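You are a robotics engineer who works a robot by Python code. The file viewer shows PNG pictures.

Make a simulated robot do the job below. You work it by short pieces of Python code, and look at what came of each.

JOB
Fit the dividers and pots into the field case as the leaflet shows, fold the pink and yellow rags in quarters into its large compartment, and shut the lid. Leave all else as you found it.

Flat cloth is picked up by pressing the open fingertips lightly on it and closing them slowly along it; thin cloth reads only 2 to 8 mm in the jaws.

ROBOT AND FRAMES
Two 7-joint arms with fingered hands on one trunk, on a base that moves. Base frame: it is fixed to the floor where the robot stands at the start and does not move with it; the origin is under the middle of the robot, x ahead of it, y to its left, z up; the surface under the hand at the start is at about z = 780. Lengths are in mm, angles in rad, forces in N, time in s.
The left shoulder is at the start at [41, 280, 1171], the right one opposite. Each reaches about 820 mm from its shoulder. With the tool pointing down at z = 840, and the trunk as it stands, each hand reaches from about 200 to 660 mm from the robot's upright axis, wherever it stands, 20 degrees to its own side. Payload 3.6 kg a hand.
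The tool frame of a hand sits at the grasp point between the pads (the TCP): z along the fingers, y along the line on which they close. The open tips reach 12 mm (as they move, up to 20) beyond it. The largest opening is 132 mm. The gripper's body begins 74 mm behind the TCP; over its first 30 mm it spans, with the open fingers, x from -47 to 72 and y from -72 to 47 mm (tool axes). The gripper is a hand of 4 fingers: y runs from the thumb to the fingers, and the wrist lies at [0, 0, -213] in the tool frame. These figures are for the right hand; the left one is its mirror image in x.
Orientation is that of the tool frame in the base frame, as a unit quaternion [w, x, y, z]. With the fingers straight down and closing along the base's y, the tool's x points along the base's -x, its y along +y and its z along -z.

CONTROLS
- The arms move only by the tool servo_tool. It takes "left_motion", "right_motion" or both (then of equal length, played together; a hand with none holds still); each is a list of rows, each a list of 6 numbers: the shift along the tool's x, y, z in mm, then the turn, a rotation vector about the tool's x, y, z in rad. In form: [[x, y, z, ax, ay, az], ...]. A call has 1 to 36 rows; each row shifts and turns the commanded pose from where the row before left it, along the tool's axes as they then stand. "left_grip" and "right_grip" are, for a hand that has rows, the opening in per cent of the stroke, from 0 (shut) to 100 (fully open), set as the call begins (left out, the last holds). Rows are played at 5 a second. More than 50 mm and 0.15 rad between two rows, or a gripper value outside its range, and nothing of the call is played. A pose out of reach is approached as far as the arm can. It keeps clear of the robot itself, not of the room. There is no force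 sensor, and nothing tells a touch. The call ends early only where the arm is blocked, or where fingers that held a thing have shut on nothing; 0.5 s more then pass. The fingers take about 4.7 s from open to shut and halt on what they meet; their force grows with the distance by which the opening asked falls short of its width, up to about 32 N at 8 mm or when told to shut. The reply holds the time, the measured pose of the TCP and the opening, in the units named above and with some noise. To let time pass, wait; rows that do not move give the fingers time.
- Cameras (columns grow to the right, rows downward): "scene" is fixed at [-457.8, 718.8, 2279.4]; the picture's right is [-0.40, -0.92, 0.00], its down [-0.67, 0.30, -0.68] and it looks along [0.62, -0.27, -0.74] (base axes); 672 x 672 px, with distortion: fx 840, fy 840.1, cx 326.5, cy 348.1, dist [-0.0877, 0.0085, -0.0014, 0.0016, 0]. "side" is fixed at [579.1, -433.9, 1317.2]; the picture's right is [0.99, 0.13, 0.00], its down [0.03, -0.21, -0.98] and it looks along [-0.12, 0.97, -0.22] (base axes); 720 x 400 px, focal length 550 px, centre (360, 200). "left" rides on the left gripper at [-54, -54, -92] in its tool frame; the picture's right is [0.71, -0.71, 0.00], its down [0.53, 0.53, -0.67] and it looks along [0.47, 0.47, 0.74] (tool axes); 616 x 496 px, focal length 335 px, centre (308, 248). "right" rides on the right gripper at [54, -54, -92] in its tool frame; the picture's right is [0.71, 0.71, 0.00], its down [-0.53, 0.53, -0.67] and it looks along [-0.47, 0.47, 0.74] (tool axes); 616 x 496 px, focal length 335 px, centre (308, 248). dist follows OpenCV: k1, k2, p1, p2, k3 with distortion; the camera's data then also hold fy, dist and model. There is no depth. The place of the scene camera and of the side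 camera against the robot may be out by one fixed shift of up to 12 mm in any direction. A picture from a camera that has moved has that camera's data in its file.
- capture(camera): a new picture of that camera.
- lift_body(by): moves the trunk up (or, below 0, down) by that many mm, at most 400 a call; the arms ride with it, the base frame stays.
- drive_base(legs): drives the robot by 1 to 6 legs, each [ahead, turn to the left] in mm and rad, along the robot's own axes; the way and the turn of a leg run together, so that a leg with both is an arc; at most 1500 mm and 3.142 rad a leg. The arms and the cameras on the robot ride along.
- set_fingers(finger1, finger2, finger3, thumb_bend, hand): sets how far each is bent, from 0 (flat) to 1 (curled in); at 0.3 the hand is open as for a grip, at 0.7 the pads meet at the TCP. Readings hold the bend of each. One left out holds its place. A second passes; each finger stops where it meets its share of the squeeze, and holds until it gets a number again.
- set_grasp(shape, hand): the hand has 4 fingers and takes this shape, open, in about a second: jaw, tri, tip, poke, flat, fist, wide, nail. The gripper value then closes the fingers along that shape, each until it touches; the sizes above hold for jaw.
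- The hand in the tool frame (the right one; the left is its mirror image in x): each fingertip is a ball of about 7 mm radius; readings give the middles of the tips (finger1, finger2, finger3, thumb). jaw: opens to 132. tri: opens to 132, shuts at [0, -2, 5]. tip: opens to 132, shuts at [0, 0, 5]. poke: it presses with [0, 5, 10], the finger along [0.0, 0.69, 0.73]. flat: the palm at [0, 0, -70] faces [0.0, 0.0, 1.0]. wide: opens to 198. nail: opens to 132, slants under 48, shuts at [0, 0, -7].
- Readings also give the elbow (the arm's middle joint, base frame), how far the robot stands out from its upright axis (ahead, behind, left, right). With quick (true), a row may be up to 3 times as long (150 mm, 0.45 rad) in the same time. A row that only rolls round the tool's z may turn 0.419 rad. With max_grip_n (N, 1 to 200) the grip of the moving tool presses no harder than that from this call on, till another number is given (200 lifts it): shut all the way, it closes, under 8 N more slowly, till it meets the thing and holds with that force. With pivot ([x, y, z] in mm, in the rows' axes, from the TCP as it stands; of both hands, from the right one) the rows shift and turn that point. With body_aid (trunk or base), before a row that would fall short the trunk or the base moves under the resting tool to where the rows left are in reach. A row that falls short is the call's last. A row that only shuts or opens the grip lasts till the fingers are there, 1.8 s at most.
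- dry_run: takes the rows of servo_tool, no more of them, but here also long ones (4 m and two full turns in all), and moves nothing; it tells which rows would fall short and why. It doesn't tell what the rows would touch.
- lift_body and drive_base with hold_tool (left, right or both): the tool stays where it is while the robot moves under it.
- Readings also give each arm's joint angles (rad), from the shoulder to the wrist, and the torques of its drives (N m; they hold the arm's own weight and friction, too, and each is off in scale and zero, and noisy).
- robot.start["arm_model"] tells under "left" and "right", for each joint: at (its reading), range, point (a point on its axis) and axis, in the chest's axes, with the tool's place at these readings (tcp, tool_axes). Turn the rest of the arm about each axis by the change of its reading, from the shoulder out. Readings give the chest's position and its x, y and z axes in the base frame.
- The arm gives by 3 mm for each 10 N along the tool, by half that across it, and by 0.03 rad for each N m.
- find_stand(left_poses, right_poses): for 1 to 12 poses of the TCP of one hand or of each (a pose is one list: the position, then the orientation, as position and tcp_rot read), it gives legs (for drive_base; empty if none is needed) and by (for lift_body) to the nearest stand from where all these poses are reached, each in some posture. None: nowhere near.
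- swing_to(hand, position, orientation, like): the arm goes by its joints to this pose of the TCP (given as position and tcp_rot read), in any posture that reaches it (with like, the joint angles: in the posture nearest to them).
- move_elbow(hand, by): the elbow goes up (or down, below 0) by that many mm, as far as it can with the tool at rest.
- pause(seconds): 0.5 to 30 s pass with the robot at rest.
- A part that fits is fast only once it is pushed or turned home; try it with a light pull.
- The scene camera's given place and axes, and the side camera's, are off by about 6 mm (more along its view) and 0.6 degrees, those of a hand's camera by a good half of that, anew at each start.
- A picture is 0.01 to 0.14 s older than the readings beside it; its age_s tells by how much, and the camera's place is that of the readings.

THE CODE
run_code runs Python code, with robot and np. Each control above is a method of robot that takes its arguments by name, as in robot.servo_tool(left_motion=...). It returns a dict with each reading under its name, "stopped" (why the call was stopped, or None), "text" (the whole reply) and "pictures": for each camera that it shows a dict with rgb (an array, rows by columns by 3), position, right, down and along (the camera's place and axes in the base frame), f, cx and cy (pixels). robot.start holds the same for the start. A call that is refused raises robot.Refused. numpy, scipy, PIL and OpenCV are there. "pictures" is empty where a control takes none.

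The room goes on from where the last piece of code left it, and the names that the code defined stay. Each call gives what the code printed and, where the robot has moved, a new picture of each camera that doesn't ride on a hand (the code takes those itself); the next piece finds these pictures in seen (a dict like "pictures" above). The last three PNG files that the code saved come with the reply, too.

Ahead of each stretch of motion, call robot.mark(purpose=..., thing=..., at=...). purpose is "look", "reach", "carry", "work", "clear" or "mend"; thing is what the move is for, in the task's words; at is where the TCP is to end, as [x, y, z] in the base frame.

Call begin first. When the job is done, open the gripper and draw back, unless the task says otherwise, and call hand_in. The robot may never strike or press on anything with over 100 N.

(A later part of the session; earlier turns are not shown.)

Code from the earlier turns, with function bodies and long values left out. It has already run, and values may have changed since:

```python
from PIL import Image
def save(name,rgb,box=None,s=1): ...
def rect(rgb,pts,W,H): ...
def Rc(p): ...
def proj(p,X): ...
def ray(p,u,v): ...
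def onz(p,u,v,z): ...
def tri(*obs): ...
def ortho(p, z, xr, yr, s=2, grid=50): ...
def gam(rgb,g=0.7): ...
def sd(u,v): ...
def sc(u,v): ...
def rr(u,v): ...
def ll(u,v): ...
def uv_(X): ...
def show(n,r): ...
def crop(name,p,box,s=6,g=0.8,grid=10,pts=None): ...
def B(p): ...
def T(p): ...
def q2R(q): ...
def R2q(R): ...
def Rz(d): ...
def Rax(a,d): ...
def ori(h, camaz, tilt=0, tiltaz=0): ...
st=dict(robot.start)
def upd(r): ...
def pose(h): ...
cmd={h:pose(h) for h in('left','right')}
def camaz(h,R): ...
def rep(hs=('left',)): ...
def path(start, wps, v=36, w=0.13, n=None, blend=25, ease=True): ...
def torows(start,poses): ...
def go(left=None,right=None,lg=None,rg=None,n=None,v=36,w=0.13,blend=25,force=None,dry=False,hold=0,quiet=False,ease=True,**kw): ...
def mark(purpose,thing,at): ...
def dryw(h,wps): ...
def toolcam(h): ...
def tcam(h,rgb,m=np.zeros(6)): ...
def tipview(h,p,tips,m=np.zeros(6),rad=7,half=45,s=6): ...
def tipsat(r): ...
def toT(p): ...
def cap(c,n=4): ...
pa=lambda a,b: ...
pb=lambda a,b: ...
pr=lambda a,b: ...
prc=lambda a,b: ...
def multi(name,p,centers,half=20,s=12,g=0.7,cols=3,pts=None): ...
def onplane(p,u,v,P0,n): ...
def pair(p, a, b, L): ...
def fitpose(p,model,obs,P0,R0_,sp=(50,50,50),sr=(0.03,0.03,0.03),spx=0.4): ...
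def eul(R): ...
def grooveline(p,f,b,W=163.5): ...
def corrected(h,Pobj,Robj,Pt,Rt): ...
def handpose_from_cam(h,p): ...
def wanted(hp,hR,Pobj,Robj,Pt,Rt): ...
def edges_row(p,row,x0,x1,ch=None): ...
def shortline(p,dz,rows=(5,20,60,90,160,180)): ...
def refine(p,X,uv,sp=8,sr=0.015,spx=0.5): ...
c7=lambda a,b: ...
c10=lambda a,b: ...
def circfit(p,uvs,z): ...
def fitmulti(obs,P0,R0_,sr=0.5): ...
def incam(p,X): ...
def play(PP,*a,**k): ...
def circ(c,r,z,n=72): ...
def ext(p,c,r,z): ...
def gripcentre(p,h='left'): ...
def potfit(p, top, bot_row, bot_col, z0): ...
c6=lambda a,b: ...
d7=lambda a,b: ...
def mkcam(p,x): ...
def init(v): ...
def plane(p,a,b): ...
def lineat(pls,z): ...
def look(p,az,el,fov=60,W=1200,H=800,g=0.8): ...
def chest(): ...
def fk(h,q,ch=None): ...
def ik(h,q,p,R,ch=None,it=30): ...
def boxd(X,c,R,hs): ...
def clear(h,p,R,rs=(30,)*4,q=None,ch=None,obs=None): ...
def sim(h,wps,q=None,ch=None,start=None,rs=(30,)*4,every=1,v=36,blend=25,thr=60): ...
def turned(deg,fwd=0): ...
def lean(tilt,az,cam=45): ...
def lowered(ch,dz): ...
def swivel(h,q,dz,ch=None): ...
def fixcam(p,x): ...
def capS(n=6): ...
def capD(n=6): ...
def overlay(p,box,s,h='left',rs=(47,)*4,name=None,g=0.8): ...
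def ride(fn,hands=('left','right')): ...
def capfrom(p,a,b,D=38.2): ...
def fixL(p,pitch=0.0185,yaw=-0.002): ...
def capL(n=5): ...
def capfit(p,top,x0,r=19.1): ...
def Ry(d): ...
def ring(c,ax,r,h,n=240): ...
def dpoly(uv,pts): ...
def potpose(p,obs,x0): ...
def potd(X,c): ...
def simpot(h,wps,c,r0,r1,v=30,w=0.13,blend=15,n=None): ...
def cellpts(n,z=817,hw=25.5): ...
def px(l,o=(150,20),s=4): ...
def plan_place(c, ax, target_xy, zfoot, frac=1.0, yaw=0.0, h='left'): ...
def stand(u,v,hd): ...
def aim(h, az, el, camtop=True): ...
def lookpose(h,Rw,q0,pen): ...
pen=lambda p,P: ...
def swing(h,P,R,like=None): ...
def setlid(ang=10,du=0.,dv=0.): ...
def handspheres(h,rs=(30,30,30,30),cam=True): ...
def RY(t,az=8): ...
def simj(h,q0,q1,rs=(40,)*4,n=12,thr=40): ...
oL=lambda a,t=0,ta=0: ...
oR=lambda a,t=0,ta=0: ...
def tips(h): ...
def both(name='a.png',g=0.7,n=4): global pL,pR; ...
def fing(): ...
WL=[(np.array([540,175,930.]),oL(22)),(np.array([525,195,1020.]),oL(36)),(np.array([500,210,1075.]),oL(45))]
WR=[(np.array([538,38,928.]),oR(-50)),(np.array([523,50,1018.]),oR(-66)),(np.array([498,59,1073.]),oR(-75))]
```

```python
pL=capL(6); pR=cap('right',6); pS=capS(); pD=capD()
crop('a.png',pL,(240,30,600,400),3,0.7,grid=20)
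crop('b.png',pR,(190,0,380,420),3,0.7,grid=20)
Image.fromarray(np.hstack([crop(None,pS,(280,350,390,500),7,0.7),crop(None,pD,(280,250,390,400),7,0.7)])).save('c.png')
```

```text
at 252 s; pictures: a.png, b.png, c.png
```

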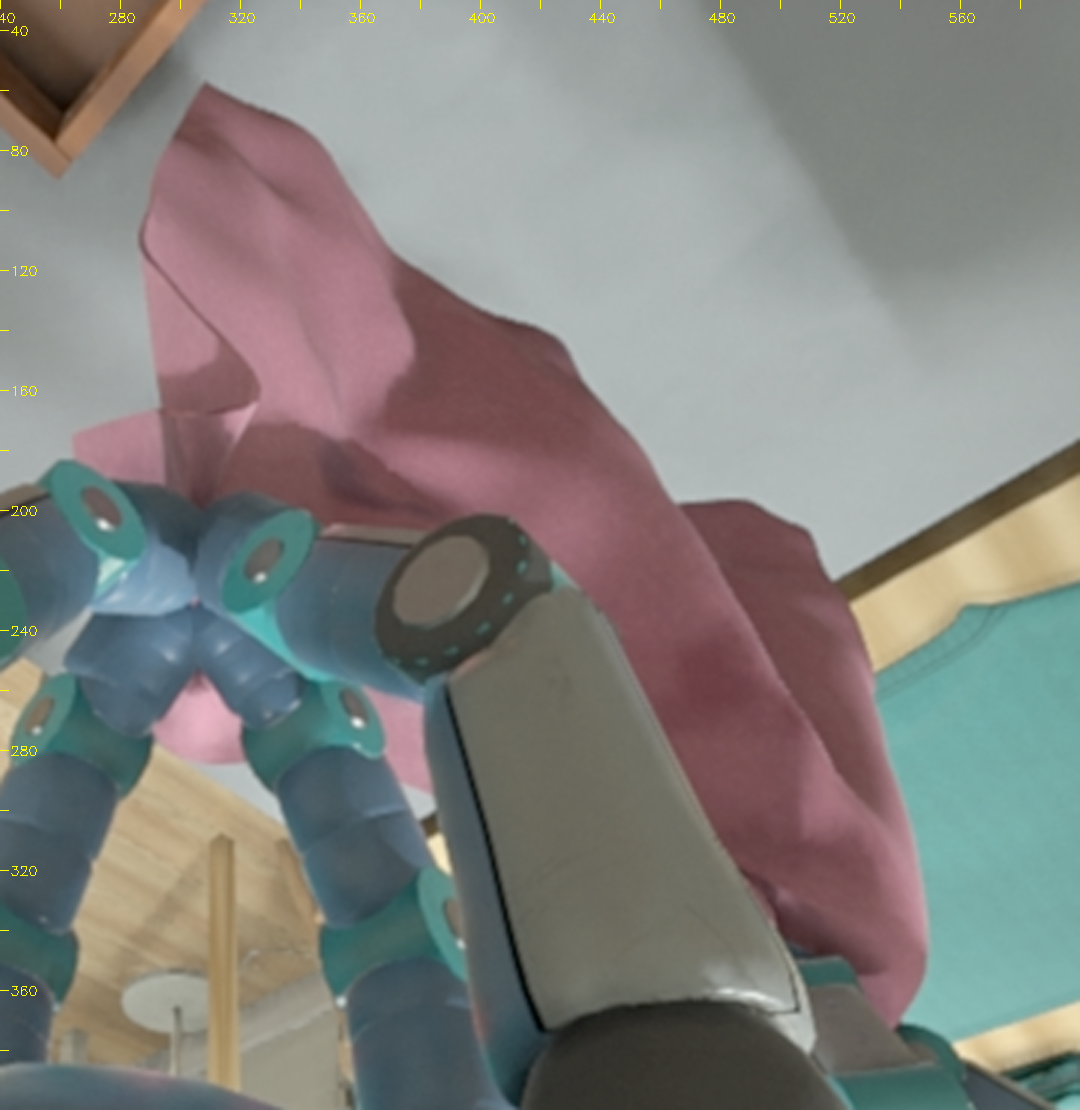

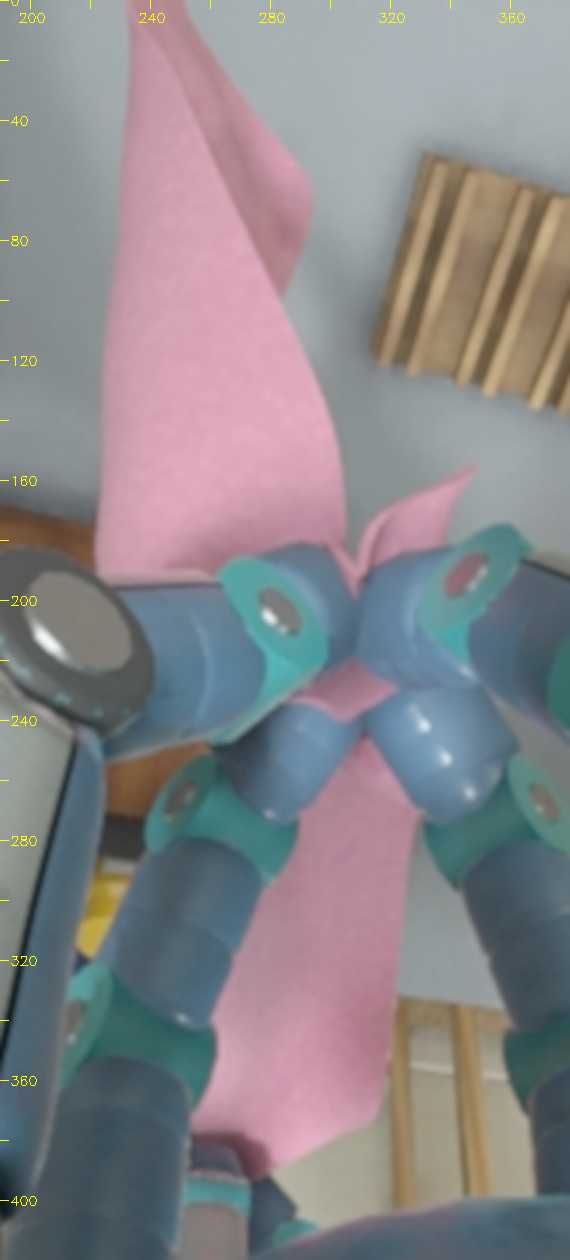

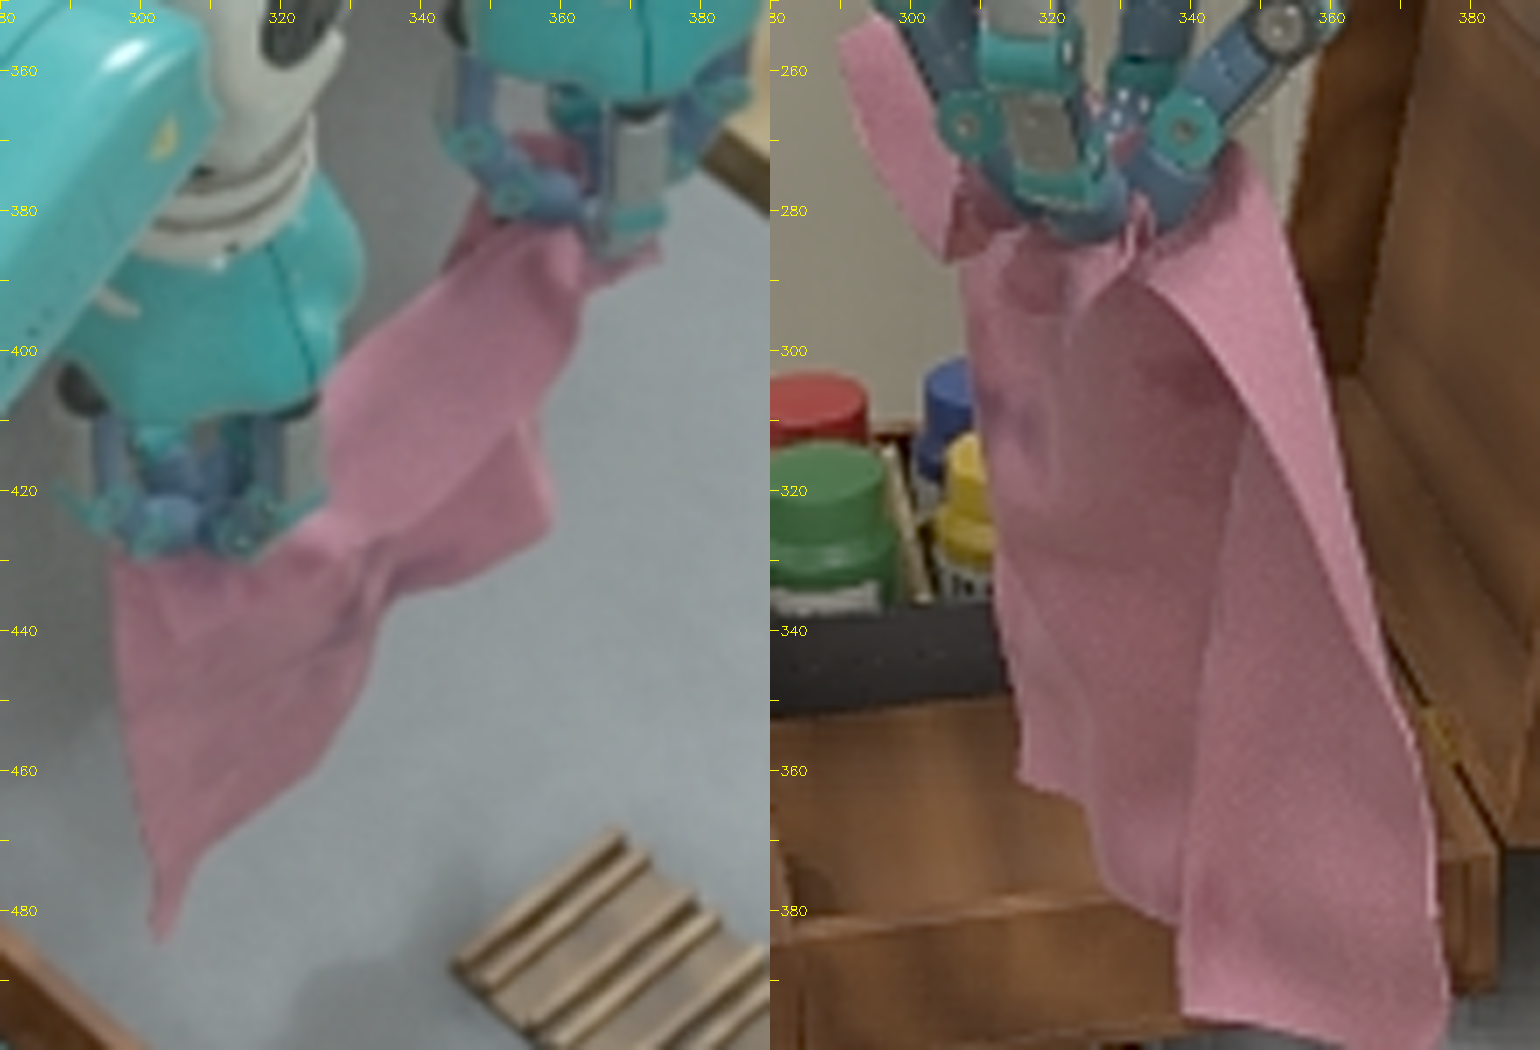

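```python
print(tri((pS,302.5,484.5),(pL,308.5,57.5),(pD,315.5,361)))
print('mid',tri((pS,326,459),(pL,343,73)), tri((pS,335.5,436),(pL,427,144)))
print('r1',tri((pS,358.5,425),(pL,510,207),(pR,294,66),(pD,339,395)))
print('r1b',tri((pS,358.5,425),(pR,294,66)), tri((pS,358.5,425),(pD,339,395)),tri((pR,294,66),(pD,339,395)))
print('B',tri((pS,374,387),(pR,348,155)))
print('A',onz(pL,264,175,1058), 'flap', onplane(pD,290,255,[0,190,0],[0,1,0]))
for v in (0,20,40): print(onplane(pD,377,395,[0,v,0],[0,1,0]))
```

```text
(array([507.9, 220.6, 862. ]), [1.0, 2.0, 2.5])
mid (array([515. , 176.8, 886. ]), [22.6, 22.6]) (array([538.6,  99.5, 881.7]), [1.8, 1.8])
r1 (array([525.4,  43.5, 912.7]), [17.9, 40.2, 12.6, 14.5])
r1b (array([514.9,  52.4, 900.5]), [1.8, 1.8]) (array([515.1,  53.6, 900.8]), [1.2, 1.2]) (array([513.5,  51.1, 901.9]), [0.0, 0.0])
B (array([ 488.6,   43.9, 1039.4]), [1.0, 1.0])
A [ 499.2  231.6 1058. ] flap [ 465.9  190.  1059.7]
[553.4   0.  927.6]
[558.7  20.  914.6]
[563.9  40.  901.5]
at 252 s; pictures: none, as the robot has not moved
```

```python
def layw(vl,vr,ub=250,aL=45,aR=-75):
    L=[(205,vl,1060),(195,vl,925),(300,vl,900),(ub+179,vl,857),(ub+120,vl,866),(ub+70,vl,842),(ub+32,vl,800)]
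    R=[(205,vr,1036),(195,vr,901),(293,vr,877),(ub+168,vr,838),(ub+120,vr,845),(ub+78,vr,830),(ub+40,vr,800)]
    return [(np.array(p,float),oL(aL)) for p in L],[(np.array(p,float),oR(aR)) for p in R]
WL,WR=layw(355,192)
for (u,v,hd) in [(-65,148,0.45),(-70,135,12)]:
    ch,f=stand(u,v,hd); print('stand',u,v,hd)
    sim('left',WL,ch=ch,start=f(cmd['left']),rs=(8,)*4,every=3,thr=25)
    sim('right',WR,ch=ch,start=f(cmd['right']),rs=(8,)*4,every=3,thr=25)
```

```text
stand -65 148 0.45
0 [ 366.  221. 1074.] elb [ 276.  494. 1255.] q [1.72, 0.67, -1.22, 1.66, -1.35, 1.66, 1.35] e0.000 {}
3 [ 284.  289. 1067.] elb [ 244.  575. 1257.] q [1.65, 0.94, -1.16, 2.11, -1.28, 1.62, 1.53] e0.000 {}
6 [ 208.  352. 1053.] elb [ 193.  641. 1258.] q [1.57, 1.2, -1.09, 2.47, -1.23, 1.56, 1.61] e0.000 {}
9 [197. 355. 951.] elb [ 191.  617. 1046.] q [0.84, 0.84, -0.7, 2.51, -1.69, 2.01, 1.64] e0.018 {}
12 [273. 355. 906.] elb [ 185.  618. 1035.] q [0.81, 0.83, -0.77, 2.25, -1.89, 1.9, 1.35] e0.000 {}
15 [375. 355. 875.] elb [ 210.  588. 1040.] q [0.9, 0.74, -0.83, 1.82, -1.98, 1.78, 1.05] e0.000 {}
18 [381. 355. 863.] elb [ 210.  585. 1036.] q [0.89, 0.73, -0.84, 1.78, -2.0, 1.75, 1.02] e0.000 {}
21 [294. 355. 813.] elb [ 163.  612. 1001.] q [0.69, 0.78, -0.91, 2.06, -2.12, 1.71, 1.19] e0.000 {'table': (22, 'hand0')}
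22 [282. 355. 800.] elb [155. 615. 994.] q [0.66, 0.79, -0.93, 2.08, -2.16, 1.69, 1.2] e0.000 {'table': (9, 'hand0')}
0 [ 364.   69. 1070.] elb [ 276. -206. 1264.] q [1.74, 0.72, -1.27, 1.7, 1.83, -1.61, -1.26] e0.000 {}
3 [ 282.  132. 1053.] elb [ 284. -157. 1267.] q [1.79, 0.57, -1.28, 1.87, 1.83, -1.54, -0.94] e0.000 {}
6 [ 207.  190. 1027.] elb [ 284.  -88. 1264.] q [1.84, 0.36, -1.3, 1.92, 1.8, -1.46, -0.68] e0.000 {}
9 [197. 192. 927.] elb [ 291.  -73. 1208.] q [1.71, 0.26, -1.49, 1.94, 1.58, -1.33, -0.6] e0.000 {}
12 [270. 192. 883.] elb [ 293.  -84. 1179.] q [1.62, 0.27, -1.56, 1.71, 1.54, -1.28, -0.86] e0.000 {}
15 [370. 192. 853.] elb [ 290.  -72. 1152.] q [1.55, 0.21, -1.57, 1.28, 1.59, -1.26, -1.24] e0.000 {}
18 [364. 192. 841.] elb [ 289.  -72. 1146.] q [1.54, 0.2, -1.59, 1.29, 1.57, -1.25, -1.22] e0.000 {}
21 [290. 192. 800.] elb [ 287.  -74. 1128.] q [1.49, 0.19, -1.68, 1.52, 1.45, -1.17, -0.95] e0.000 {'table': (9, 'hand0')}
stand -70 135 12
0 [ 338.  292. 1073.] elb [ 196.  542. 1255.] q [1.72, 0.67, -1.22, 1.66, -1.35, 1.66, 1.33] e0.000 {}
3 [ 246.  336. 1064.] elb [ 154.  609. 1253.] q [1.64, 0.91, -1.16, 2.1, -1.3, 1.63, 1.4] e0.000 {}
6 [ 201.  355. 1003.] elb [ 136.  637. 1221.] q [1.51, 0.99, -1.21, 2.33, -1.43, 1.54, 1.44] e0.000 {}
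9 [218. 355. 919.] elb [ 144.  632. 1169.] q [1.36, 0.91, -1.35, 2.25, -1.69, 1.45, 1.41] e0.000 {}
12 [318. 355. 894.] elb [ 170.  599. 1154.] q [1.36, 0.77, -1.37, 1.83, -1.68, 1.42, 1.13] e0.000 {}
15 [413. 355. 862.] elb [ 200.  542. 1132.] q [1.37, 0.55, -1.39, 1.31, -1.66, 1.38, 0.82] e0.000 {}
18 [345. 355. 854.] elb [ 179.  583. 1132.] q [1.32, 0.69, -1.41, 1.67, -1.72, 1.36, 1.04] e0.000 {}
21 [282. 355. 800.] elb [ 158.  601. 1102.] q [1.21, 0.73, -1.5, 1.86, -1.88, 1.29, 1.21] e0.000 {'table': (9, 'hand0')}
0 [ 365.  141. 1070.] elb [ 335. -146. 1264.] q [1.74, 0.73, -1.27, 1.71, 1.83, -1.61, -1.24] e0.000 {}
3 [ 267.  172. 1049.] elb [ 334. -109. 1269.] q [1.78, 0.62, -1.28, 1.95, 1.83, -1.52, -0.79] e0.000 {}
6 [202. 192. 997.] elb [ 332.  -63. 1251.] q [1.77, 0.47, -1.36, 2.06, 1.73, -1.41, -0.48] e0.000 {}
9 [205. 192. 901.] elb [ 337.  -53. 1193.] q [1.63, 0.39, -1.55, 2.02, 1.5, -1.3, -0.45] e0.000 {}
12 [303. 192. 874.] elb [ 342.  -80. 1177.] q [1.56, 0.45, -1.59, 1.76, 1.52, -1.26, -0.8] e0.000 {}
15 [402. 192. 843.] elb [ 340.  -74. 1151.] q [1.49, 0.41, -1.59, 1.36, 1.57, -1.23, -1.17] e0.000 {}
18 [332. 192. 830.] elb [ 340.  -77. 1150.] q [1.49, 0.42, -1.63, 1.61, 1.49, -1.2, -0.91] e0.000 {}
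20 [290. 192. 800.] elb [ 336.  -68. 1131.] q [1.45, 0.37, -1.69, 1.69, 1.39, -1.17, -0.76] e0.000 {'table': (9, 'hand0')}
at 252 s; pictures: none, as the robot has not moved
```

```python
mark('carry','pink rag',(200,355,925))
r=ride(lambda: robot.drive_base(legs=[[-128,0.2]]))
b=st['robot x, y, heading']; print(T(np.r_[b[:2],0]),np.degrees(b[2])-20)
rep(('left','right'))
WL=[(np.array([205,355,1062.]),oL(45)),(np.array([195,355,990.]),oL(45))]
WR=[(np.array([203,193,1038.]),oR(-75)),(np.array([193,193,966.]),oR(-75))]
r=go(left=WL,right=WR,dry=True,v=28)
```

```text
base [-109.6, 98.6, 0.567] stopped None t 253.5
[-69.3 130.1   0. ] 12.48670698391767
left T [ 351.   278.9 1073.9] az 57.4 z [0.001, 0.008, -1.0] w 0.8 err [-1.7 -2.3 -0.6] 0.009 j [1.74, 0.62, -1.23, 1.57, -1.35, 1.67, 1.33] elb [ 197.9  520.6 1257. ]
right T [ 383.8  133.7 1074.6] az -63.5 z [0.002, 0.001, -1.0] w 4.4 err [1.7 0.7 1.9] 0.006 j [1.74, 0.74, -1.27, 1.66, 1.83, -1.63, -1.31] elb [ 335.2 -151.8 1266.1]
t 253.5 stopped None
every row is in reach
left fingertips at the last pose, as now bent (base frame): [[58.0, 405.0, 986.0], [54.0, 395.0, 985.0], [62.0, 393.0, 986.0], [65.0, 399.0, 986.0]]
right fingertips at the last pose, as now bent (base frame): [[114.0, 242.0, 963.0], [106.0, 250.0, 963.0], [117.0, 257.0, 964.0], [123.0, 247.0, 963.0]]
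at 254 s; pictures: scene, side
```

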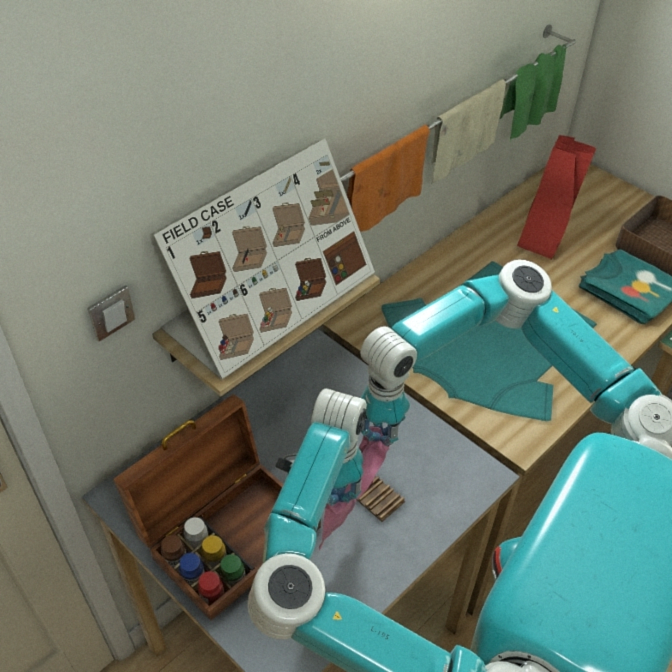

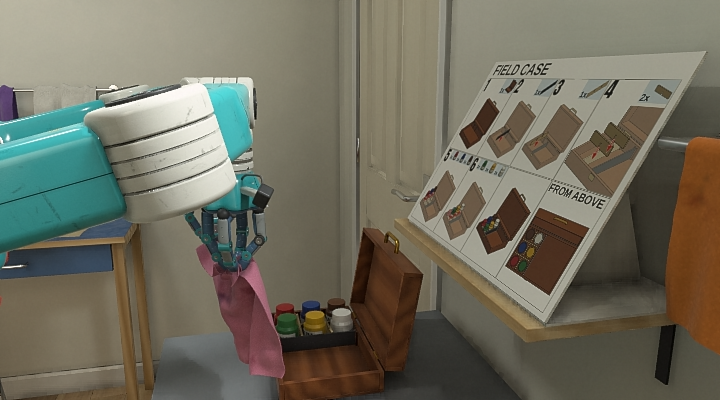

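```python
WL=[(np.array([215,352,1055.]),oL(47)),(np.array([192,356,1012.]),oL(47))]
WR=[(np.array([208,194,1034.]),oR(-88)),(np.array([183,192,986.]),oR(-92))]
r=go(left=WL,right=WR,v=26)
both(); fing()
pS=capS(); pD=capD()
Image.fromarray(np.hstack([crop(None,pS,(300,420,480,640),4,0.7),crop(None,pD,(80,180,260,400),4,0.7)])).save('c.png')
```

```text
left T [ 189.6  353.4 1012. ] az 47.0 z [-0.0, 0.007, -1.0] w 0.8 err [-2.4 -2.6 -0. ] 0.007 j [1.52, 1.01, -1.19, 2.36, -1.4, 1.56, 1.49] elb [ 126.8  635.  1228.9]
right T [183.  194.2 989. ] az -91.9 z [-0.004, 0.009, -1.0] w 4.2 err [-0.   2.2  3. ] 0.010 j [1.79, 0.42, -1.38, 2.07, 1.72, -1.38, -0.11] elb [ 328.4  -53.5 1252. ]
t 258.0 stopped None
left [[-7.7, 0.3, 5.5], [-0.3, 6.7, 5.6], [4.7, -0.7, 4.1], [-0.1, -5.8, 5.0]] [10.3, 4.0, 3.5, -0.6, -0.1, 0.7, -0.0]
right [[6.0, -0.1, 5.4], [0.5, 10.1, 5.1], [-8.6, 0.2, 4.7], [0.0, -7.9, 5.3]] [7.8, 3.3, 3.8, 0.2, 0.4, -0.7, 0.2]
at 260 s; pictures: scene, side, a.png, c.png
```

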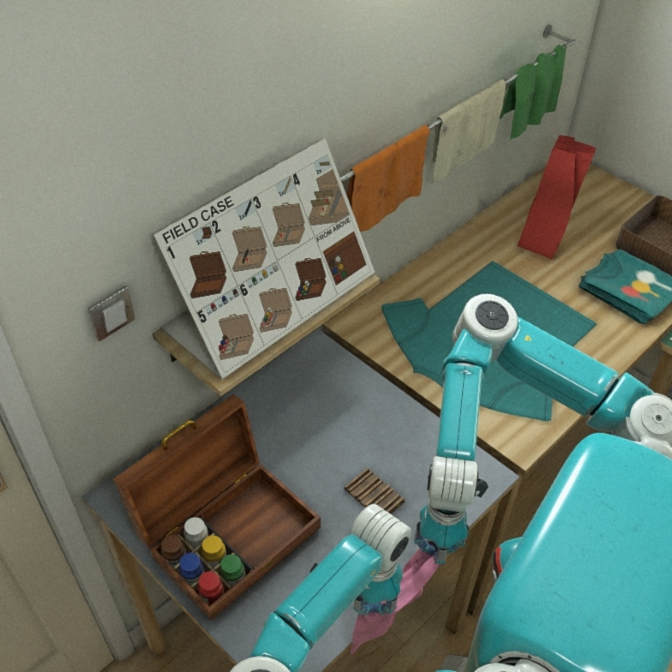

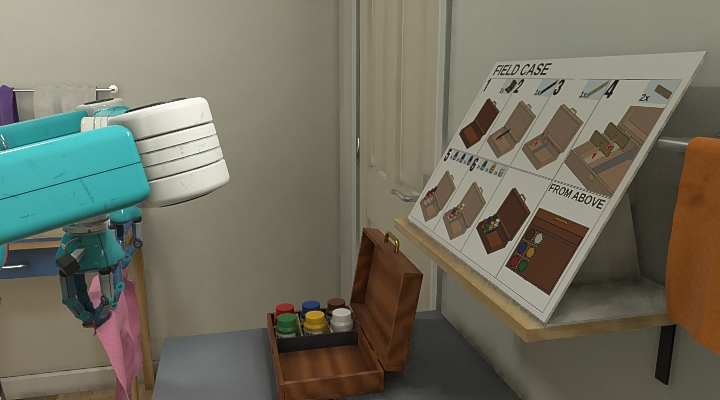

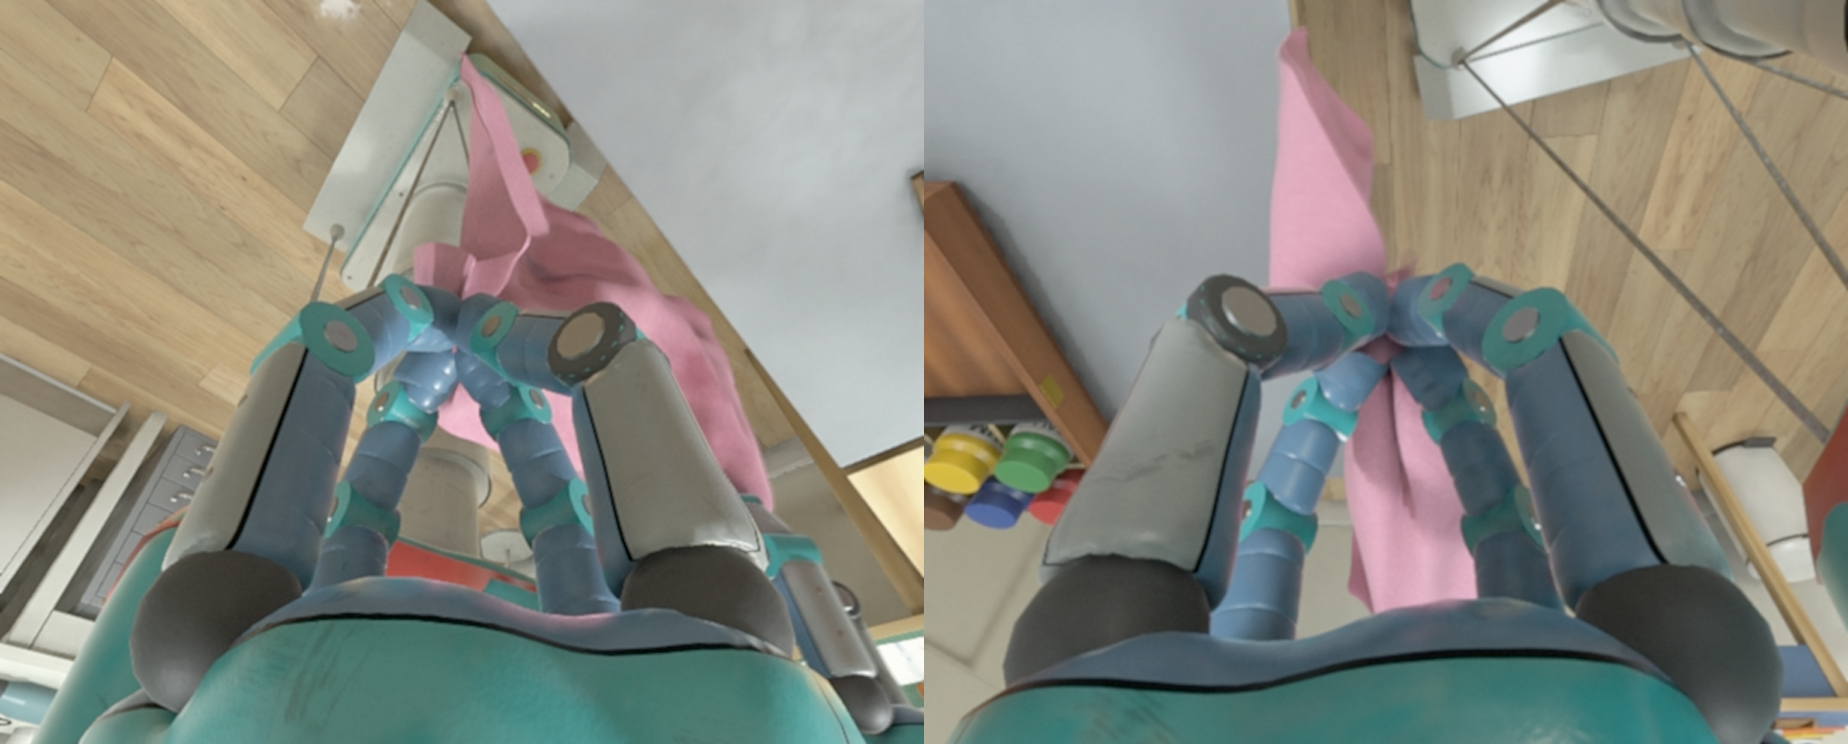

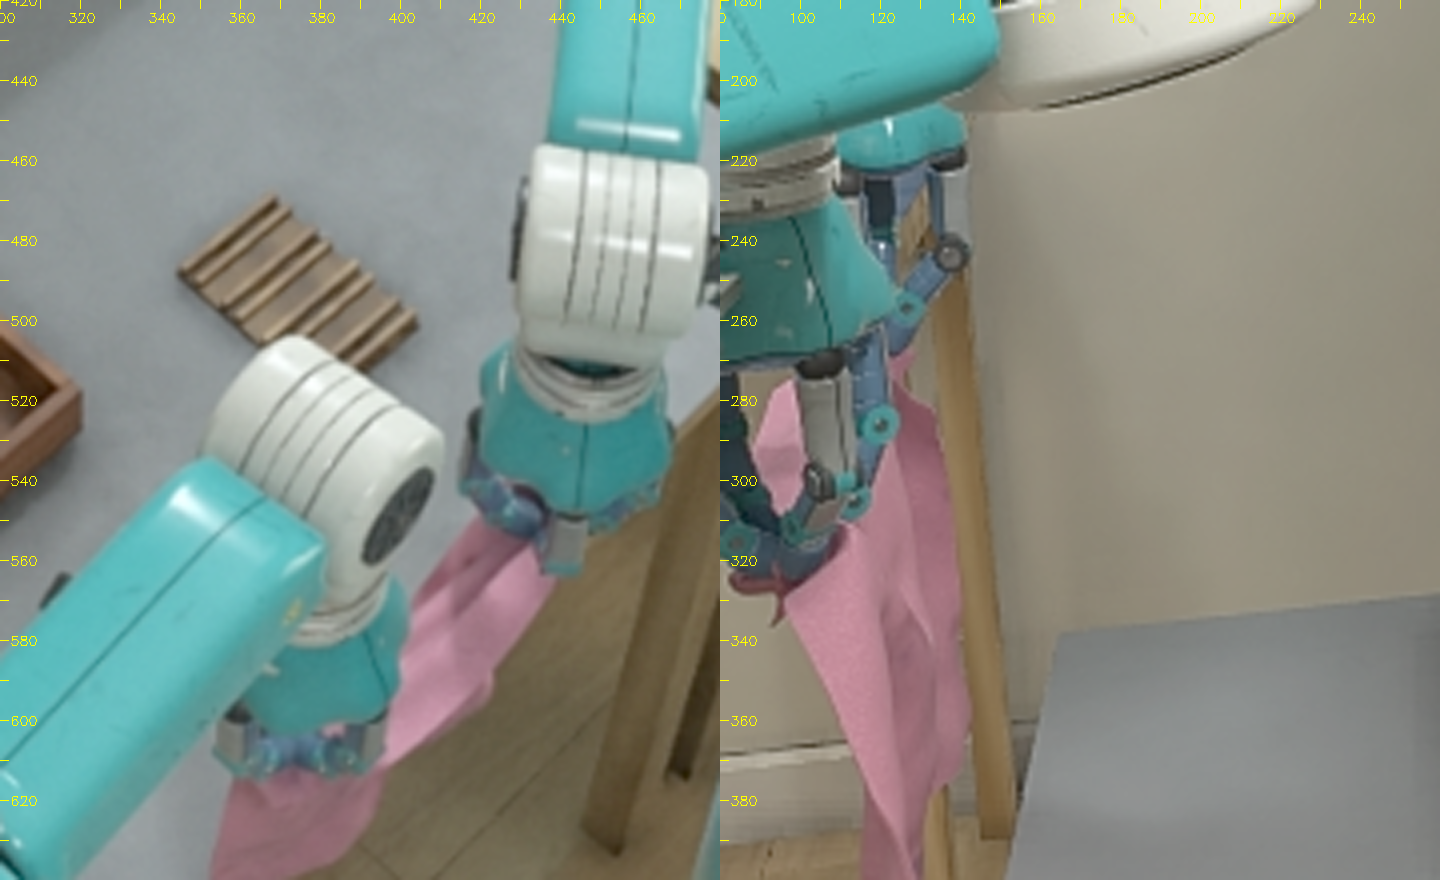

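```python
pL=capL(6); pR=cap('right',6); pS=capS(); pD=capD()
crop('a.png',pL,(240,10,600,400),3,0.7,grid=20)
crop('b.png',pR,(200,0,340,220),5,0.7,grid=10)
crop('c.png',pS,(330,530,460,672),8,0.7);
for z in (790,800,810,820,830): print(z,onz(pL,310,37,z),onz(pR,252,19,z))
```

```text
790 [209.1 375.1 790. ] [221.6 157.4 790. ]
800 [210.2 376.2 800. ] [220.2 156.  800. ]
810 [211.2 377.2 810. ] [218.8 154.6 810. ]
820 [212.2 378.3 820. ] [217.4 153.2 820. ]
830 [213.3 379.4 830. ] [216.  151.8 830. ]
at 264 s; pictures: a.png, b.png, c.png
```

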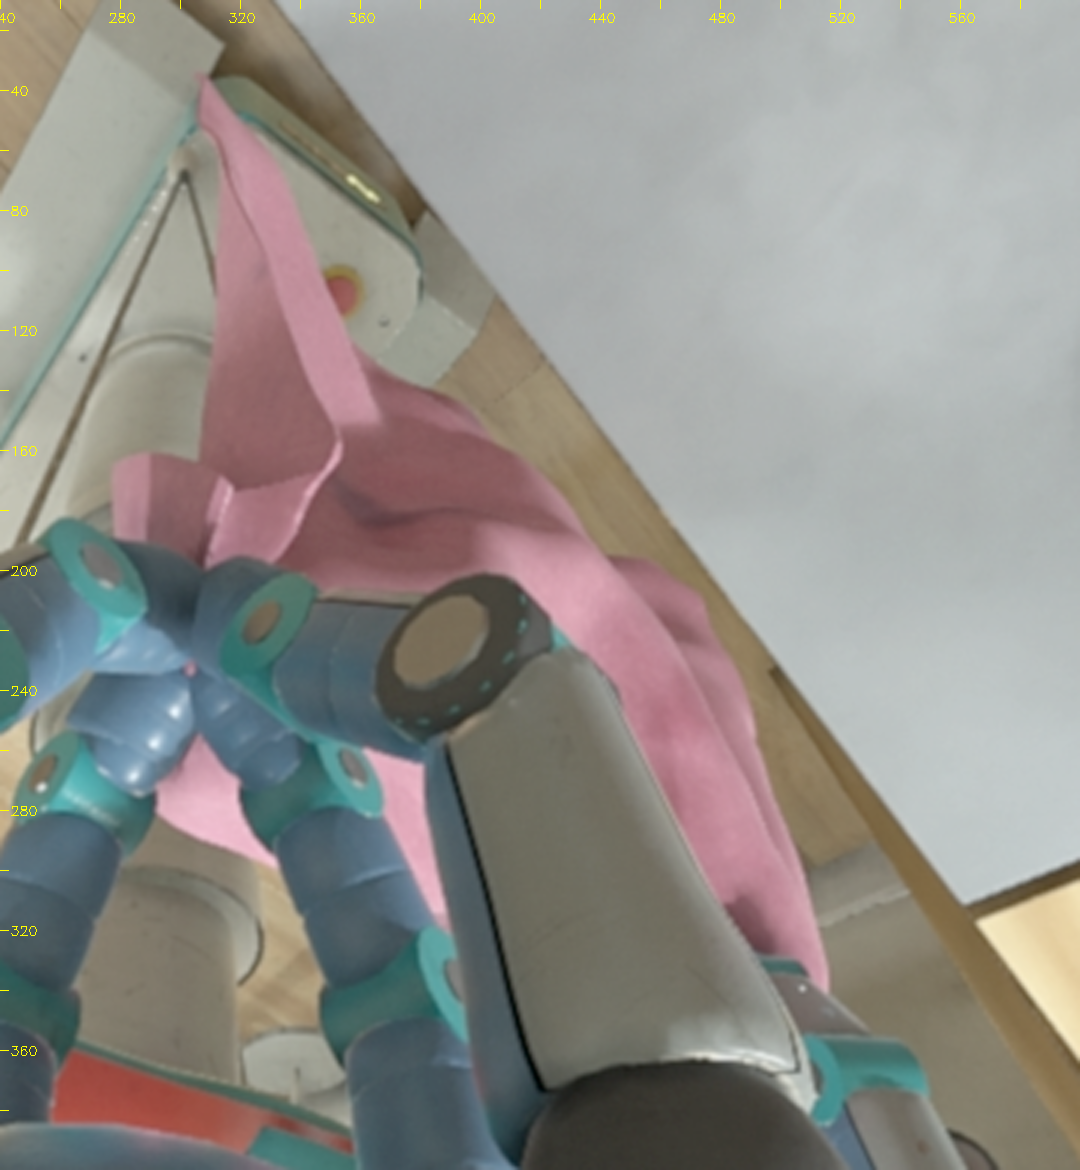

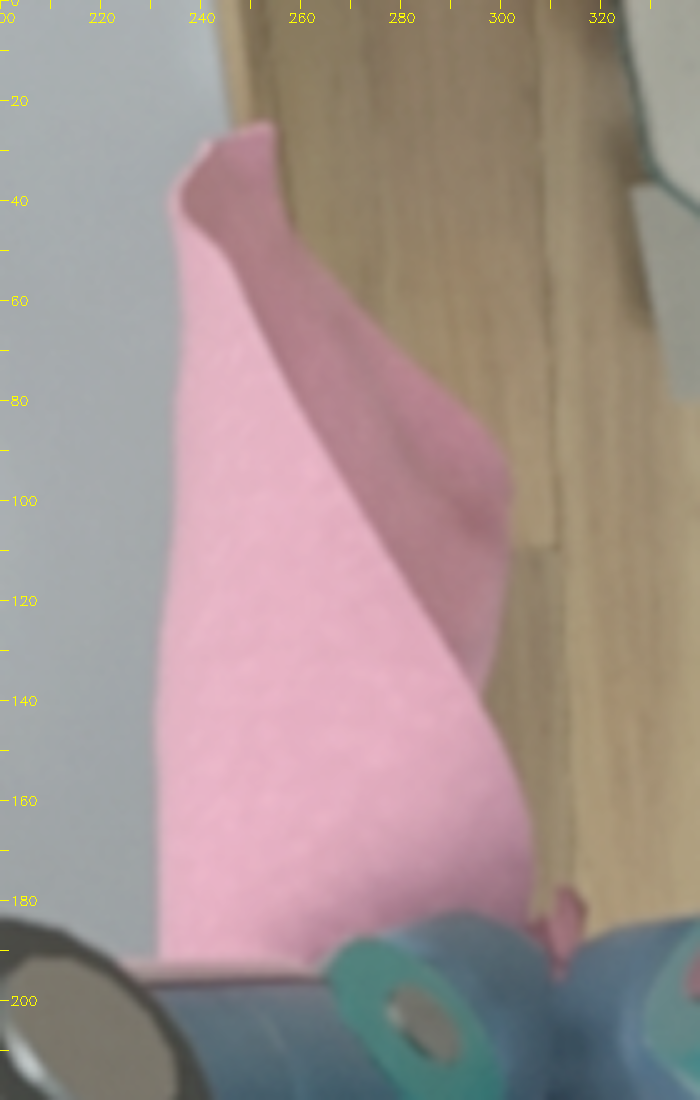

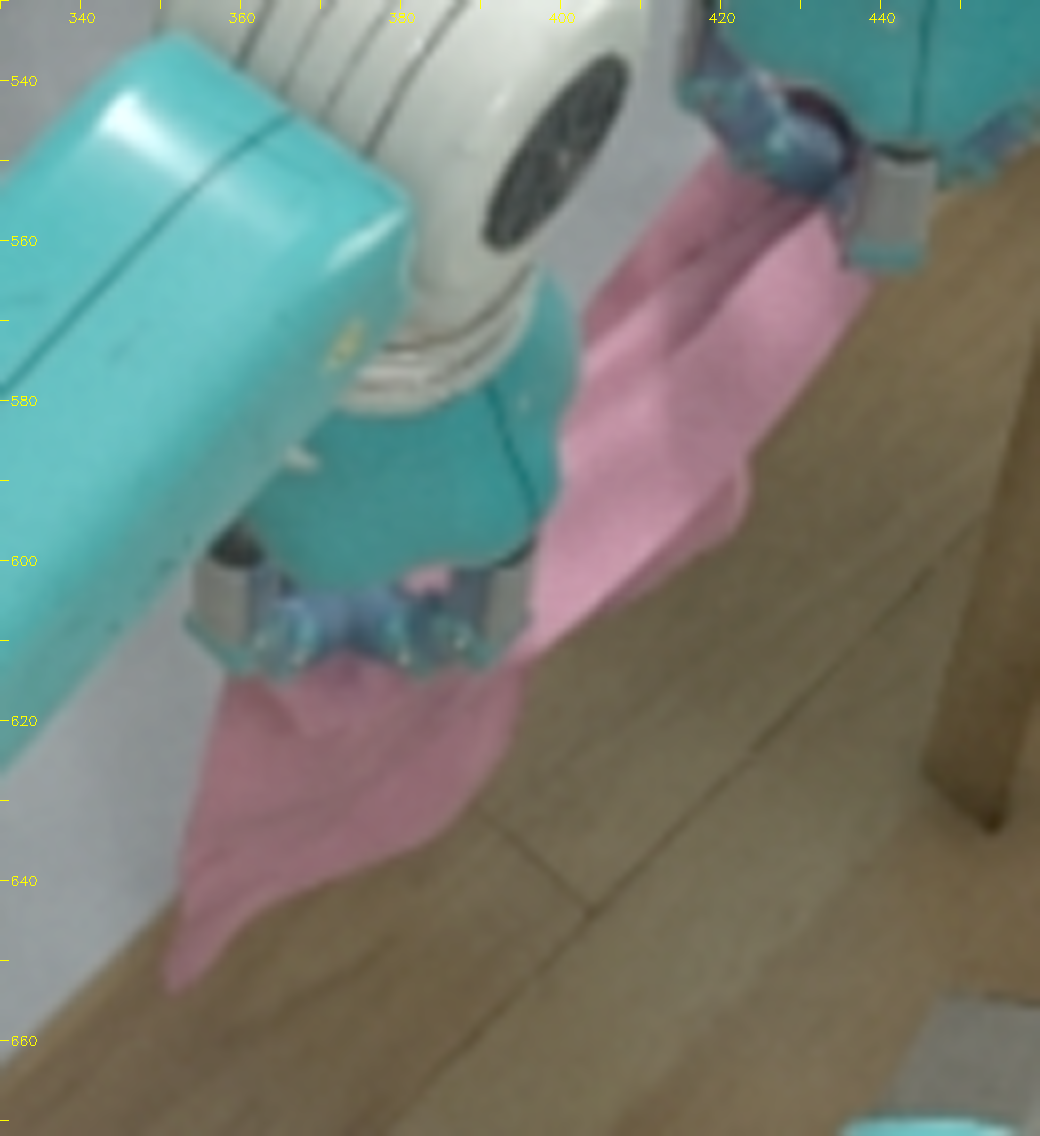

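```python
mark('work','pink rag',(400,354,862))
WL=[(np.array([184,354,905.]),oL(47)),(np.array([300,354,888.]),oL(47)),(np.array([392,354,864.]),oL(47))]
WR=[(np.array([172,195,882.]),oR(-92)),(np.array([286,195,868.]),oR(-92)),(np.array([377,195,846.]),oR(-92))]
r=go(left=WL,right=WR,v=20)
both(); fing()
pS=capS(); pD=capD()
Image.fromarray(np.hstack([crop(None,pS,(280,450,460,670),4,0.7),crop(None,pD,(130,180,310,400),4,0.7)])).save('c.png')
```

```text
left T [388.9 353.  864.6] az 46.9 z [-0.002, 0.013, -1.0] w 0.8 err [-3.1 -1.   0.6] 0.013 j [1.36, 0.61, -1.38, 1.45, -1.68, 1.4, 0.93] elb [ 189.3  552.6 1134. ]
right T [377.5 196.9 849.4] az -91.9 z [-0.006, 0.007, -1.0] w 4.2 err [0.5 1.9 3.4] 0.009 j [1.53, 0.42, -1.61, 1.45, 1.58, -1.22, -0.78] elb [ 340.6  -76.  1159.8]
t 268.3 stopped None
left [[-7.1, 0.3, 5.3], [-0.3, 6.7, 5.6], [4.7, -0.7, 4.1], [-0.1, -5.8, 5.0]] [13.8, 4.9, 4.3, 0.9, -0.1, 0.1, 0.1]
right [[6.0, -0.1, 5.4], [0.5, 10.1, 5.1], [-8.6, 0.2, 4.7], [0.0, -7.9, 5.3]] [10.6, 3.3, 4.2, 0.2, -0.0, -0.1, 0.2]
at 271 s; pictures: scene, side, a.png, c.png
```

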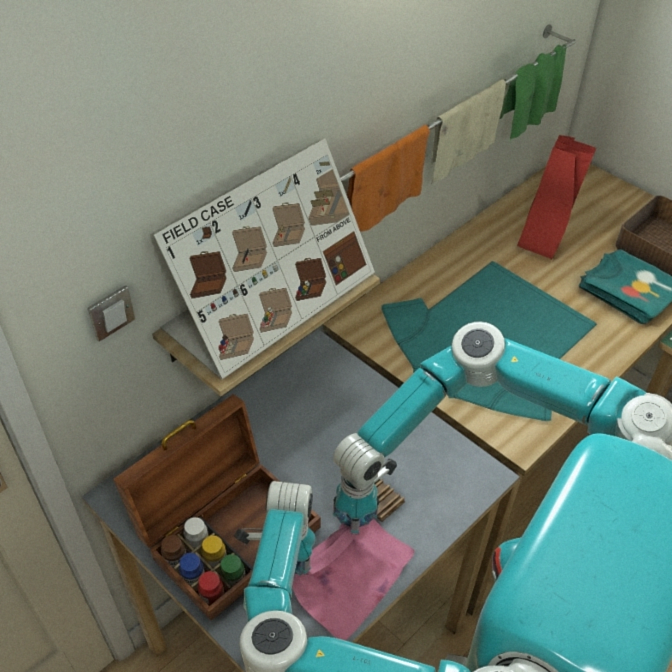

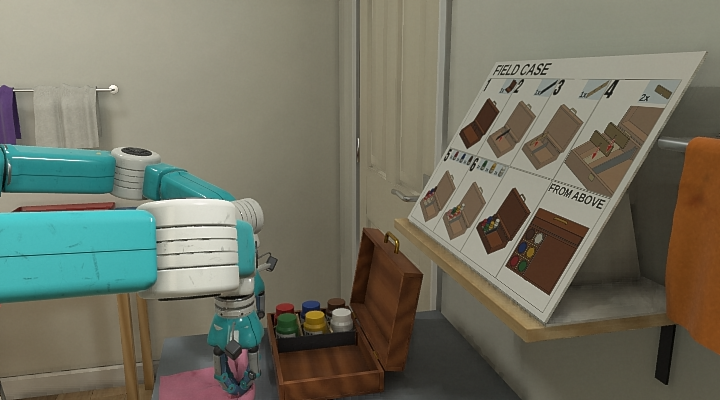

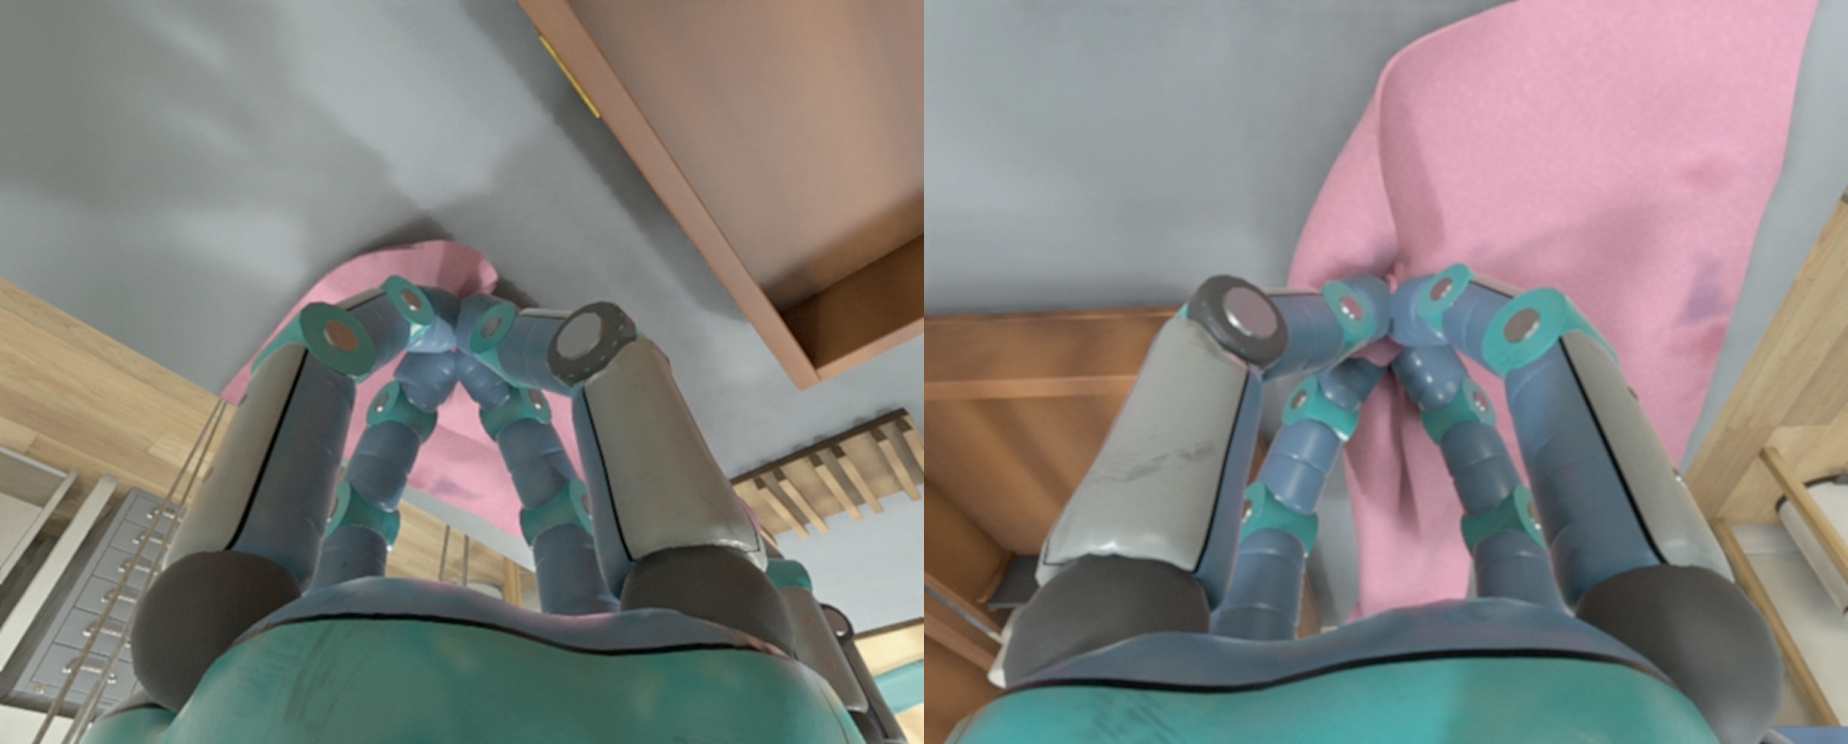

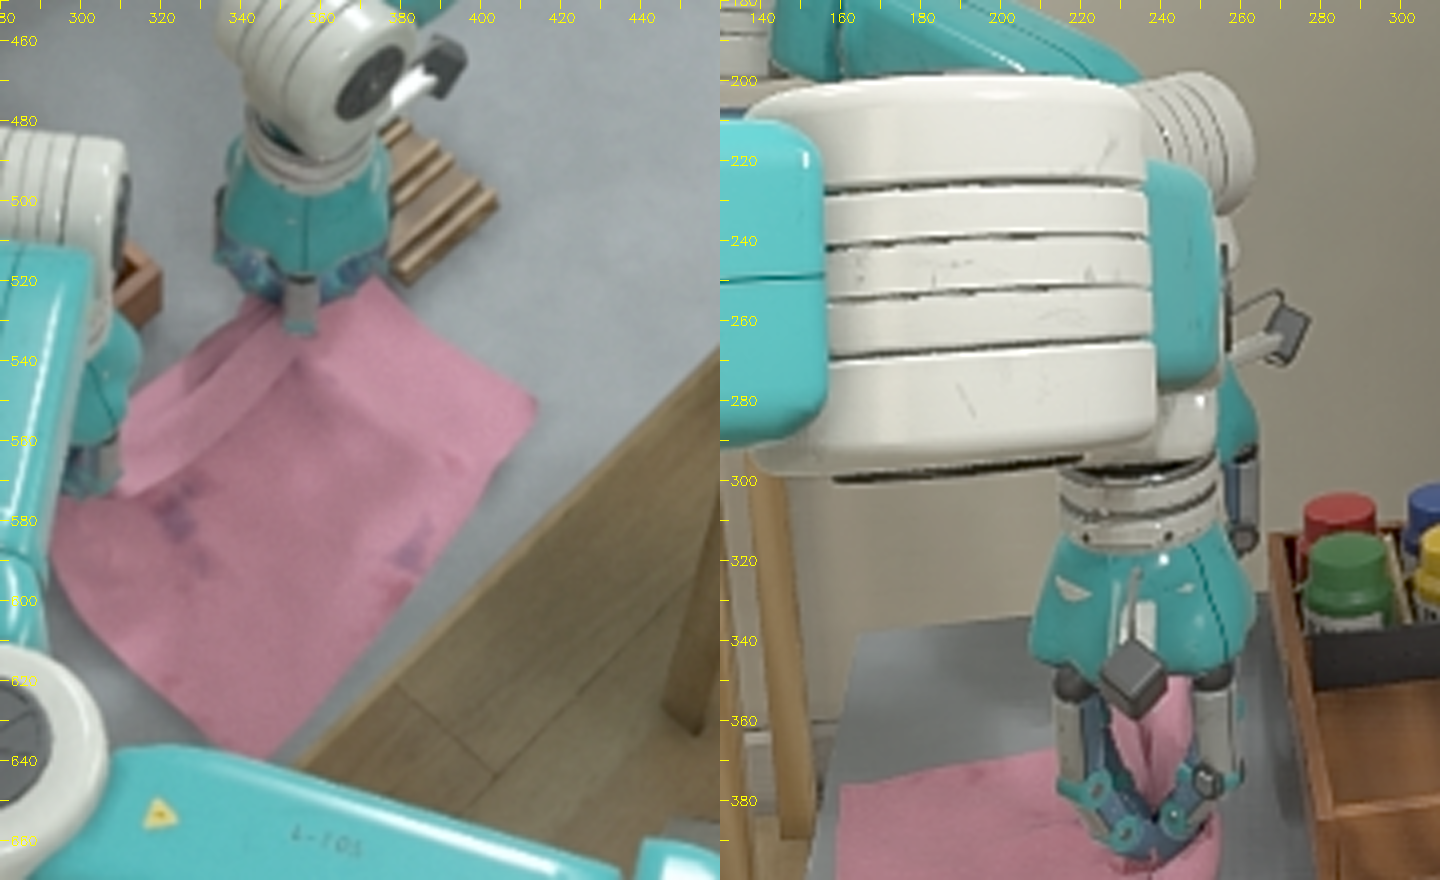

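```python
pL=capL(6); pR=cap('right',6); pS=capS(); pD=capD()
def O(p,ur=(200,470),vr=(100,430),s=2.4,z=781,g=0.8): return ortho(dict(p,rgb=gam(p['rgb'],g)),z,ur,vr,s,20)
Image.fromarray(np.hstack([O(pS),O(pR)])).save('a.png')
Image.fromarray(np.hstack([O(pL),O(pD)])).save('b.png')
Image.fromarray(np.hstack([crop(None,pL,(130,140,400,340),3,0.7),crop(None,pR,(220,0,490,200),3,0.7)])).save('c.png')
```

```text
at 273 s; pictures: a.png, b.png, c.png
```

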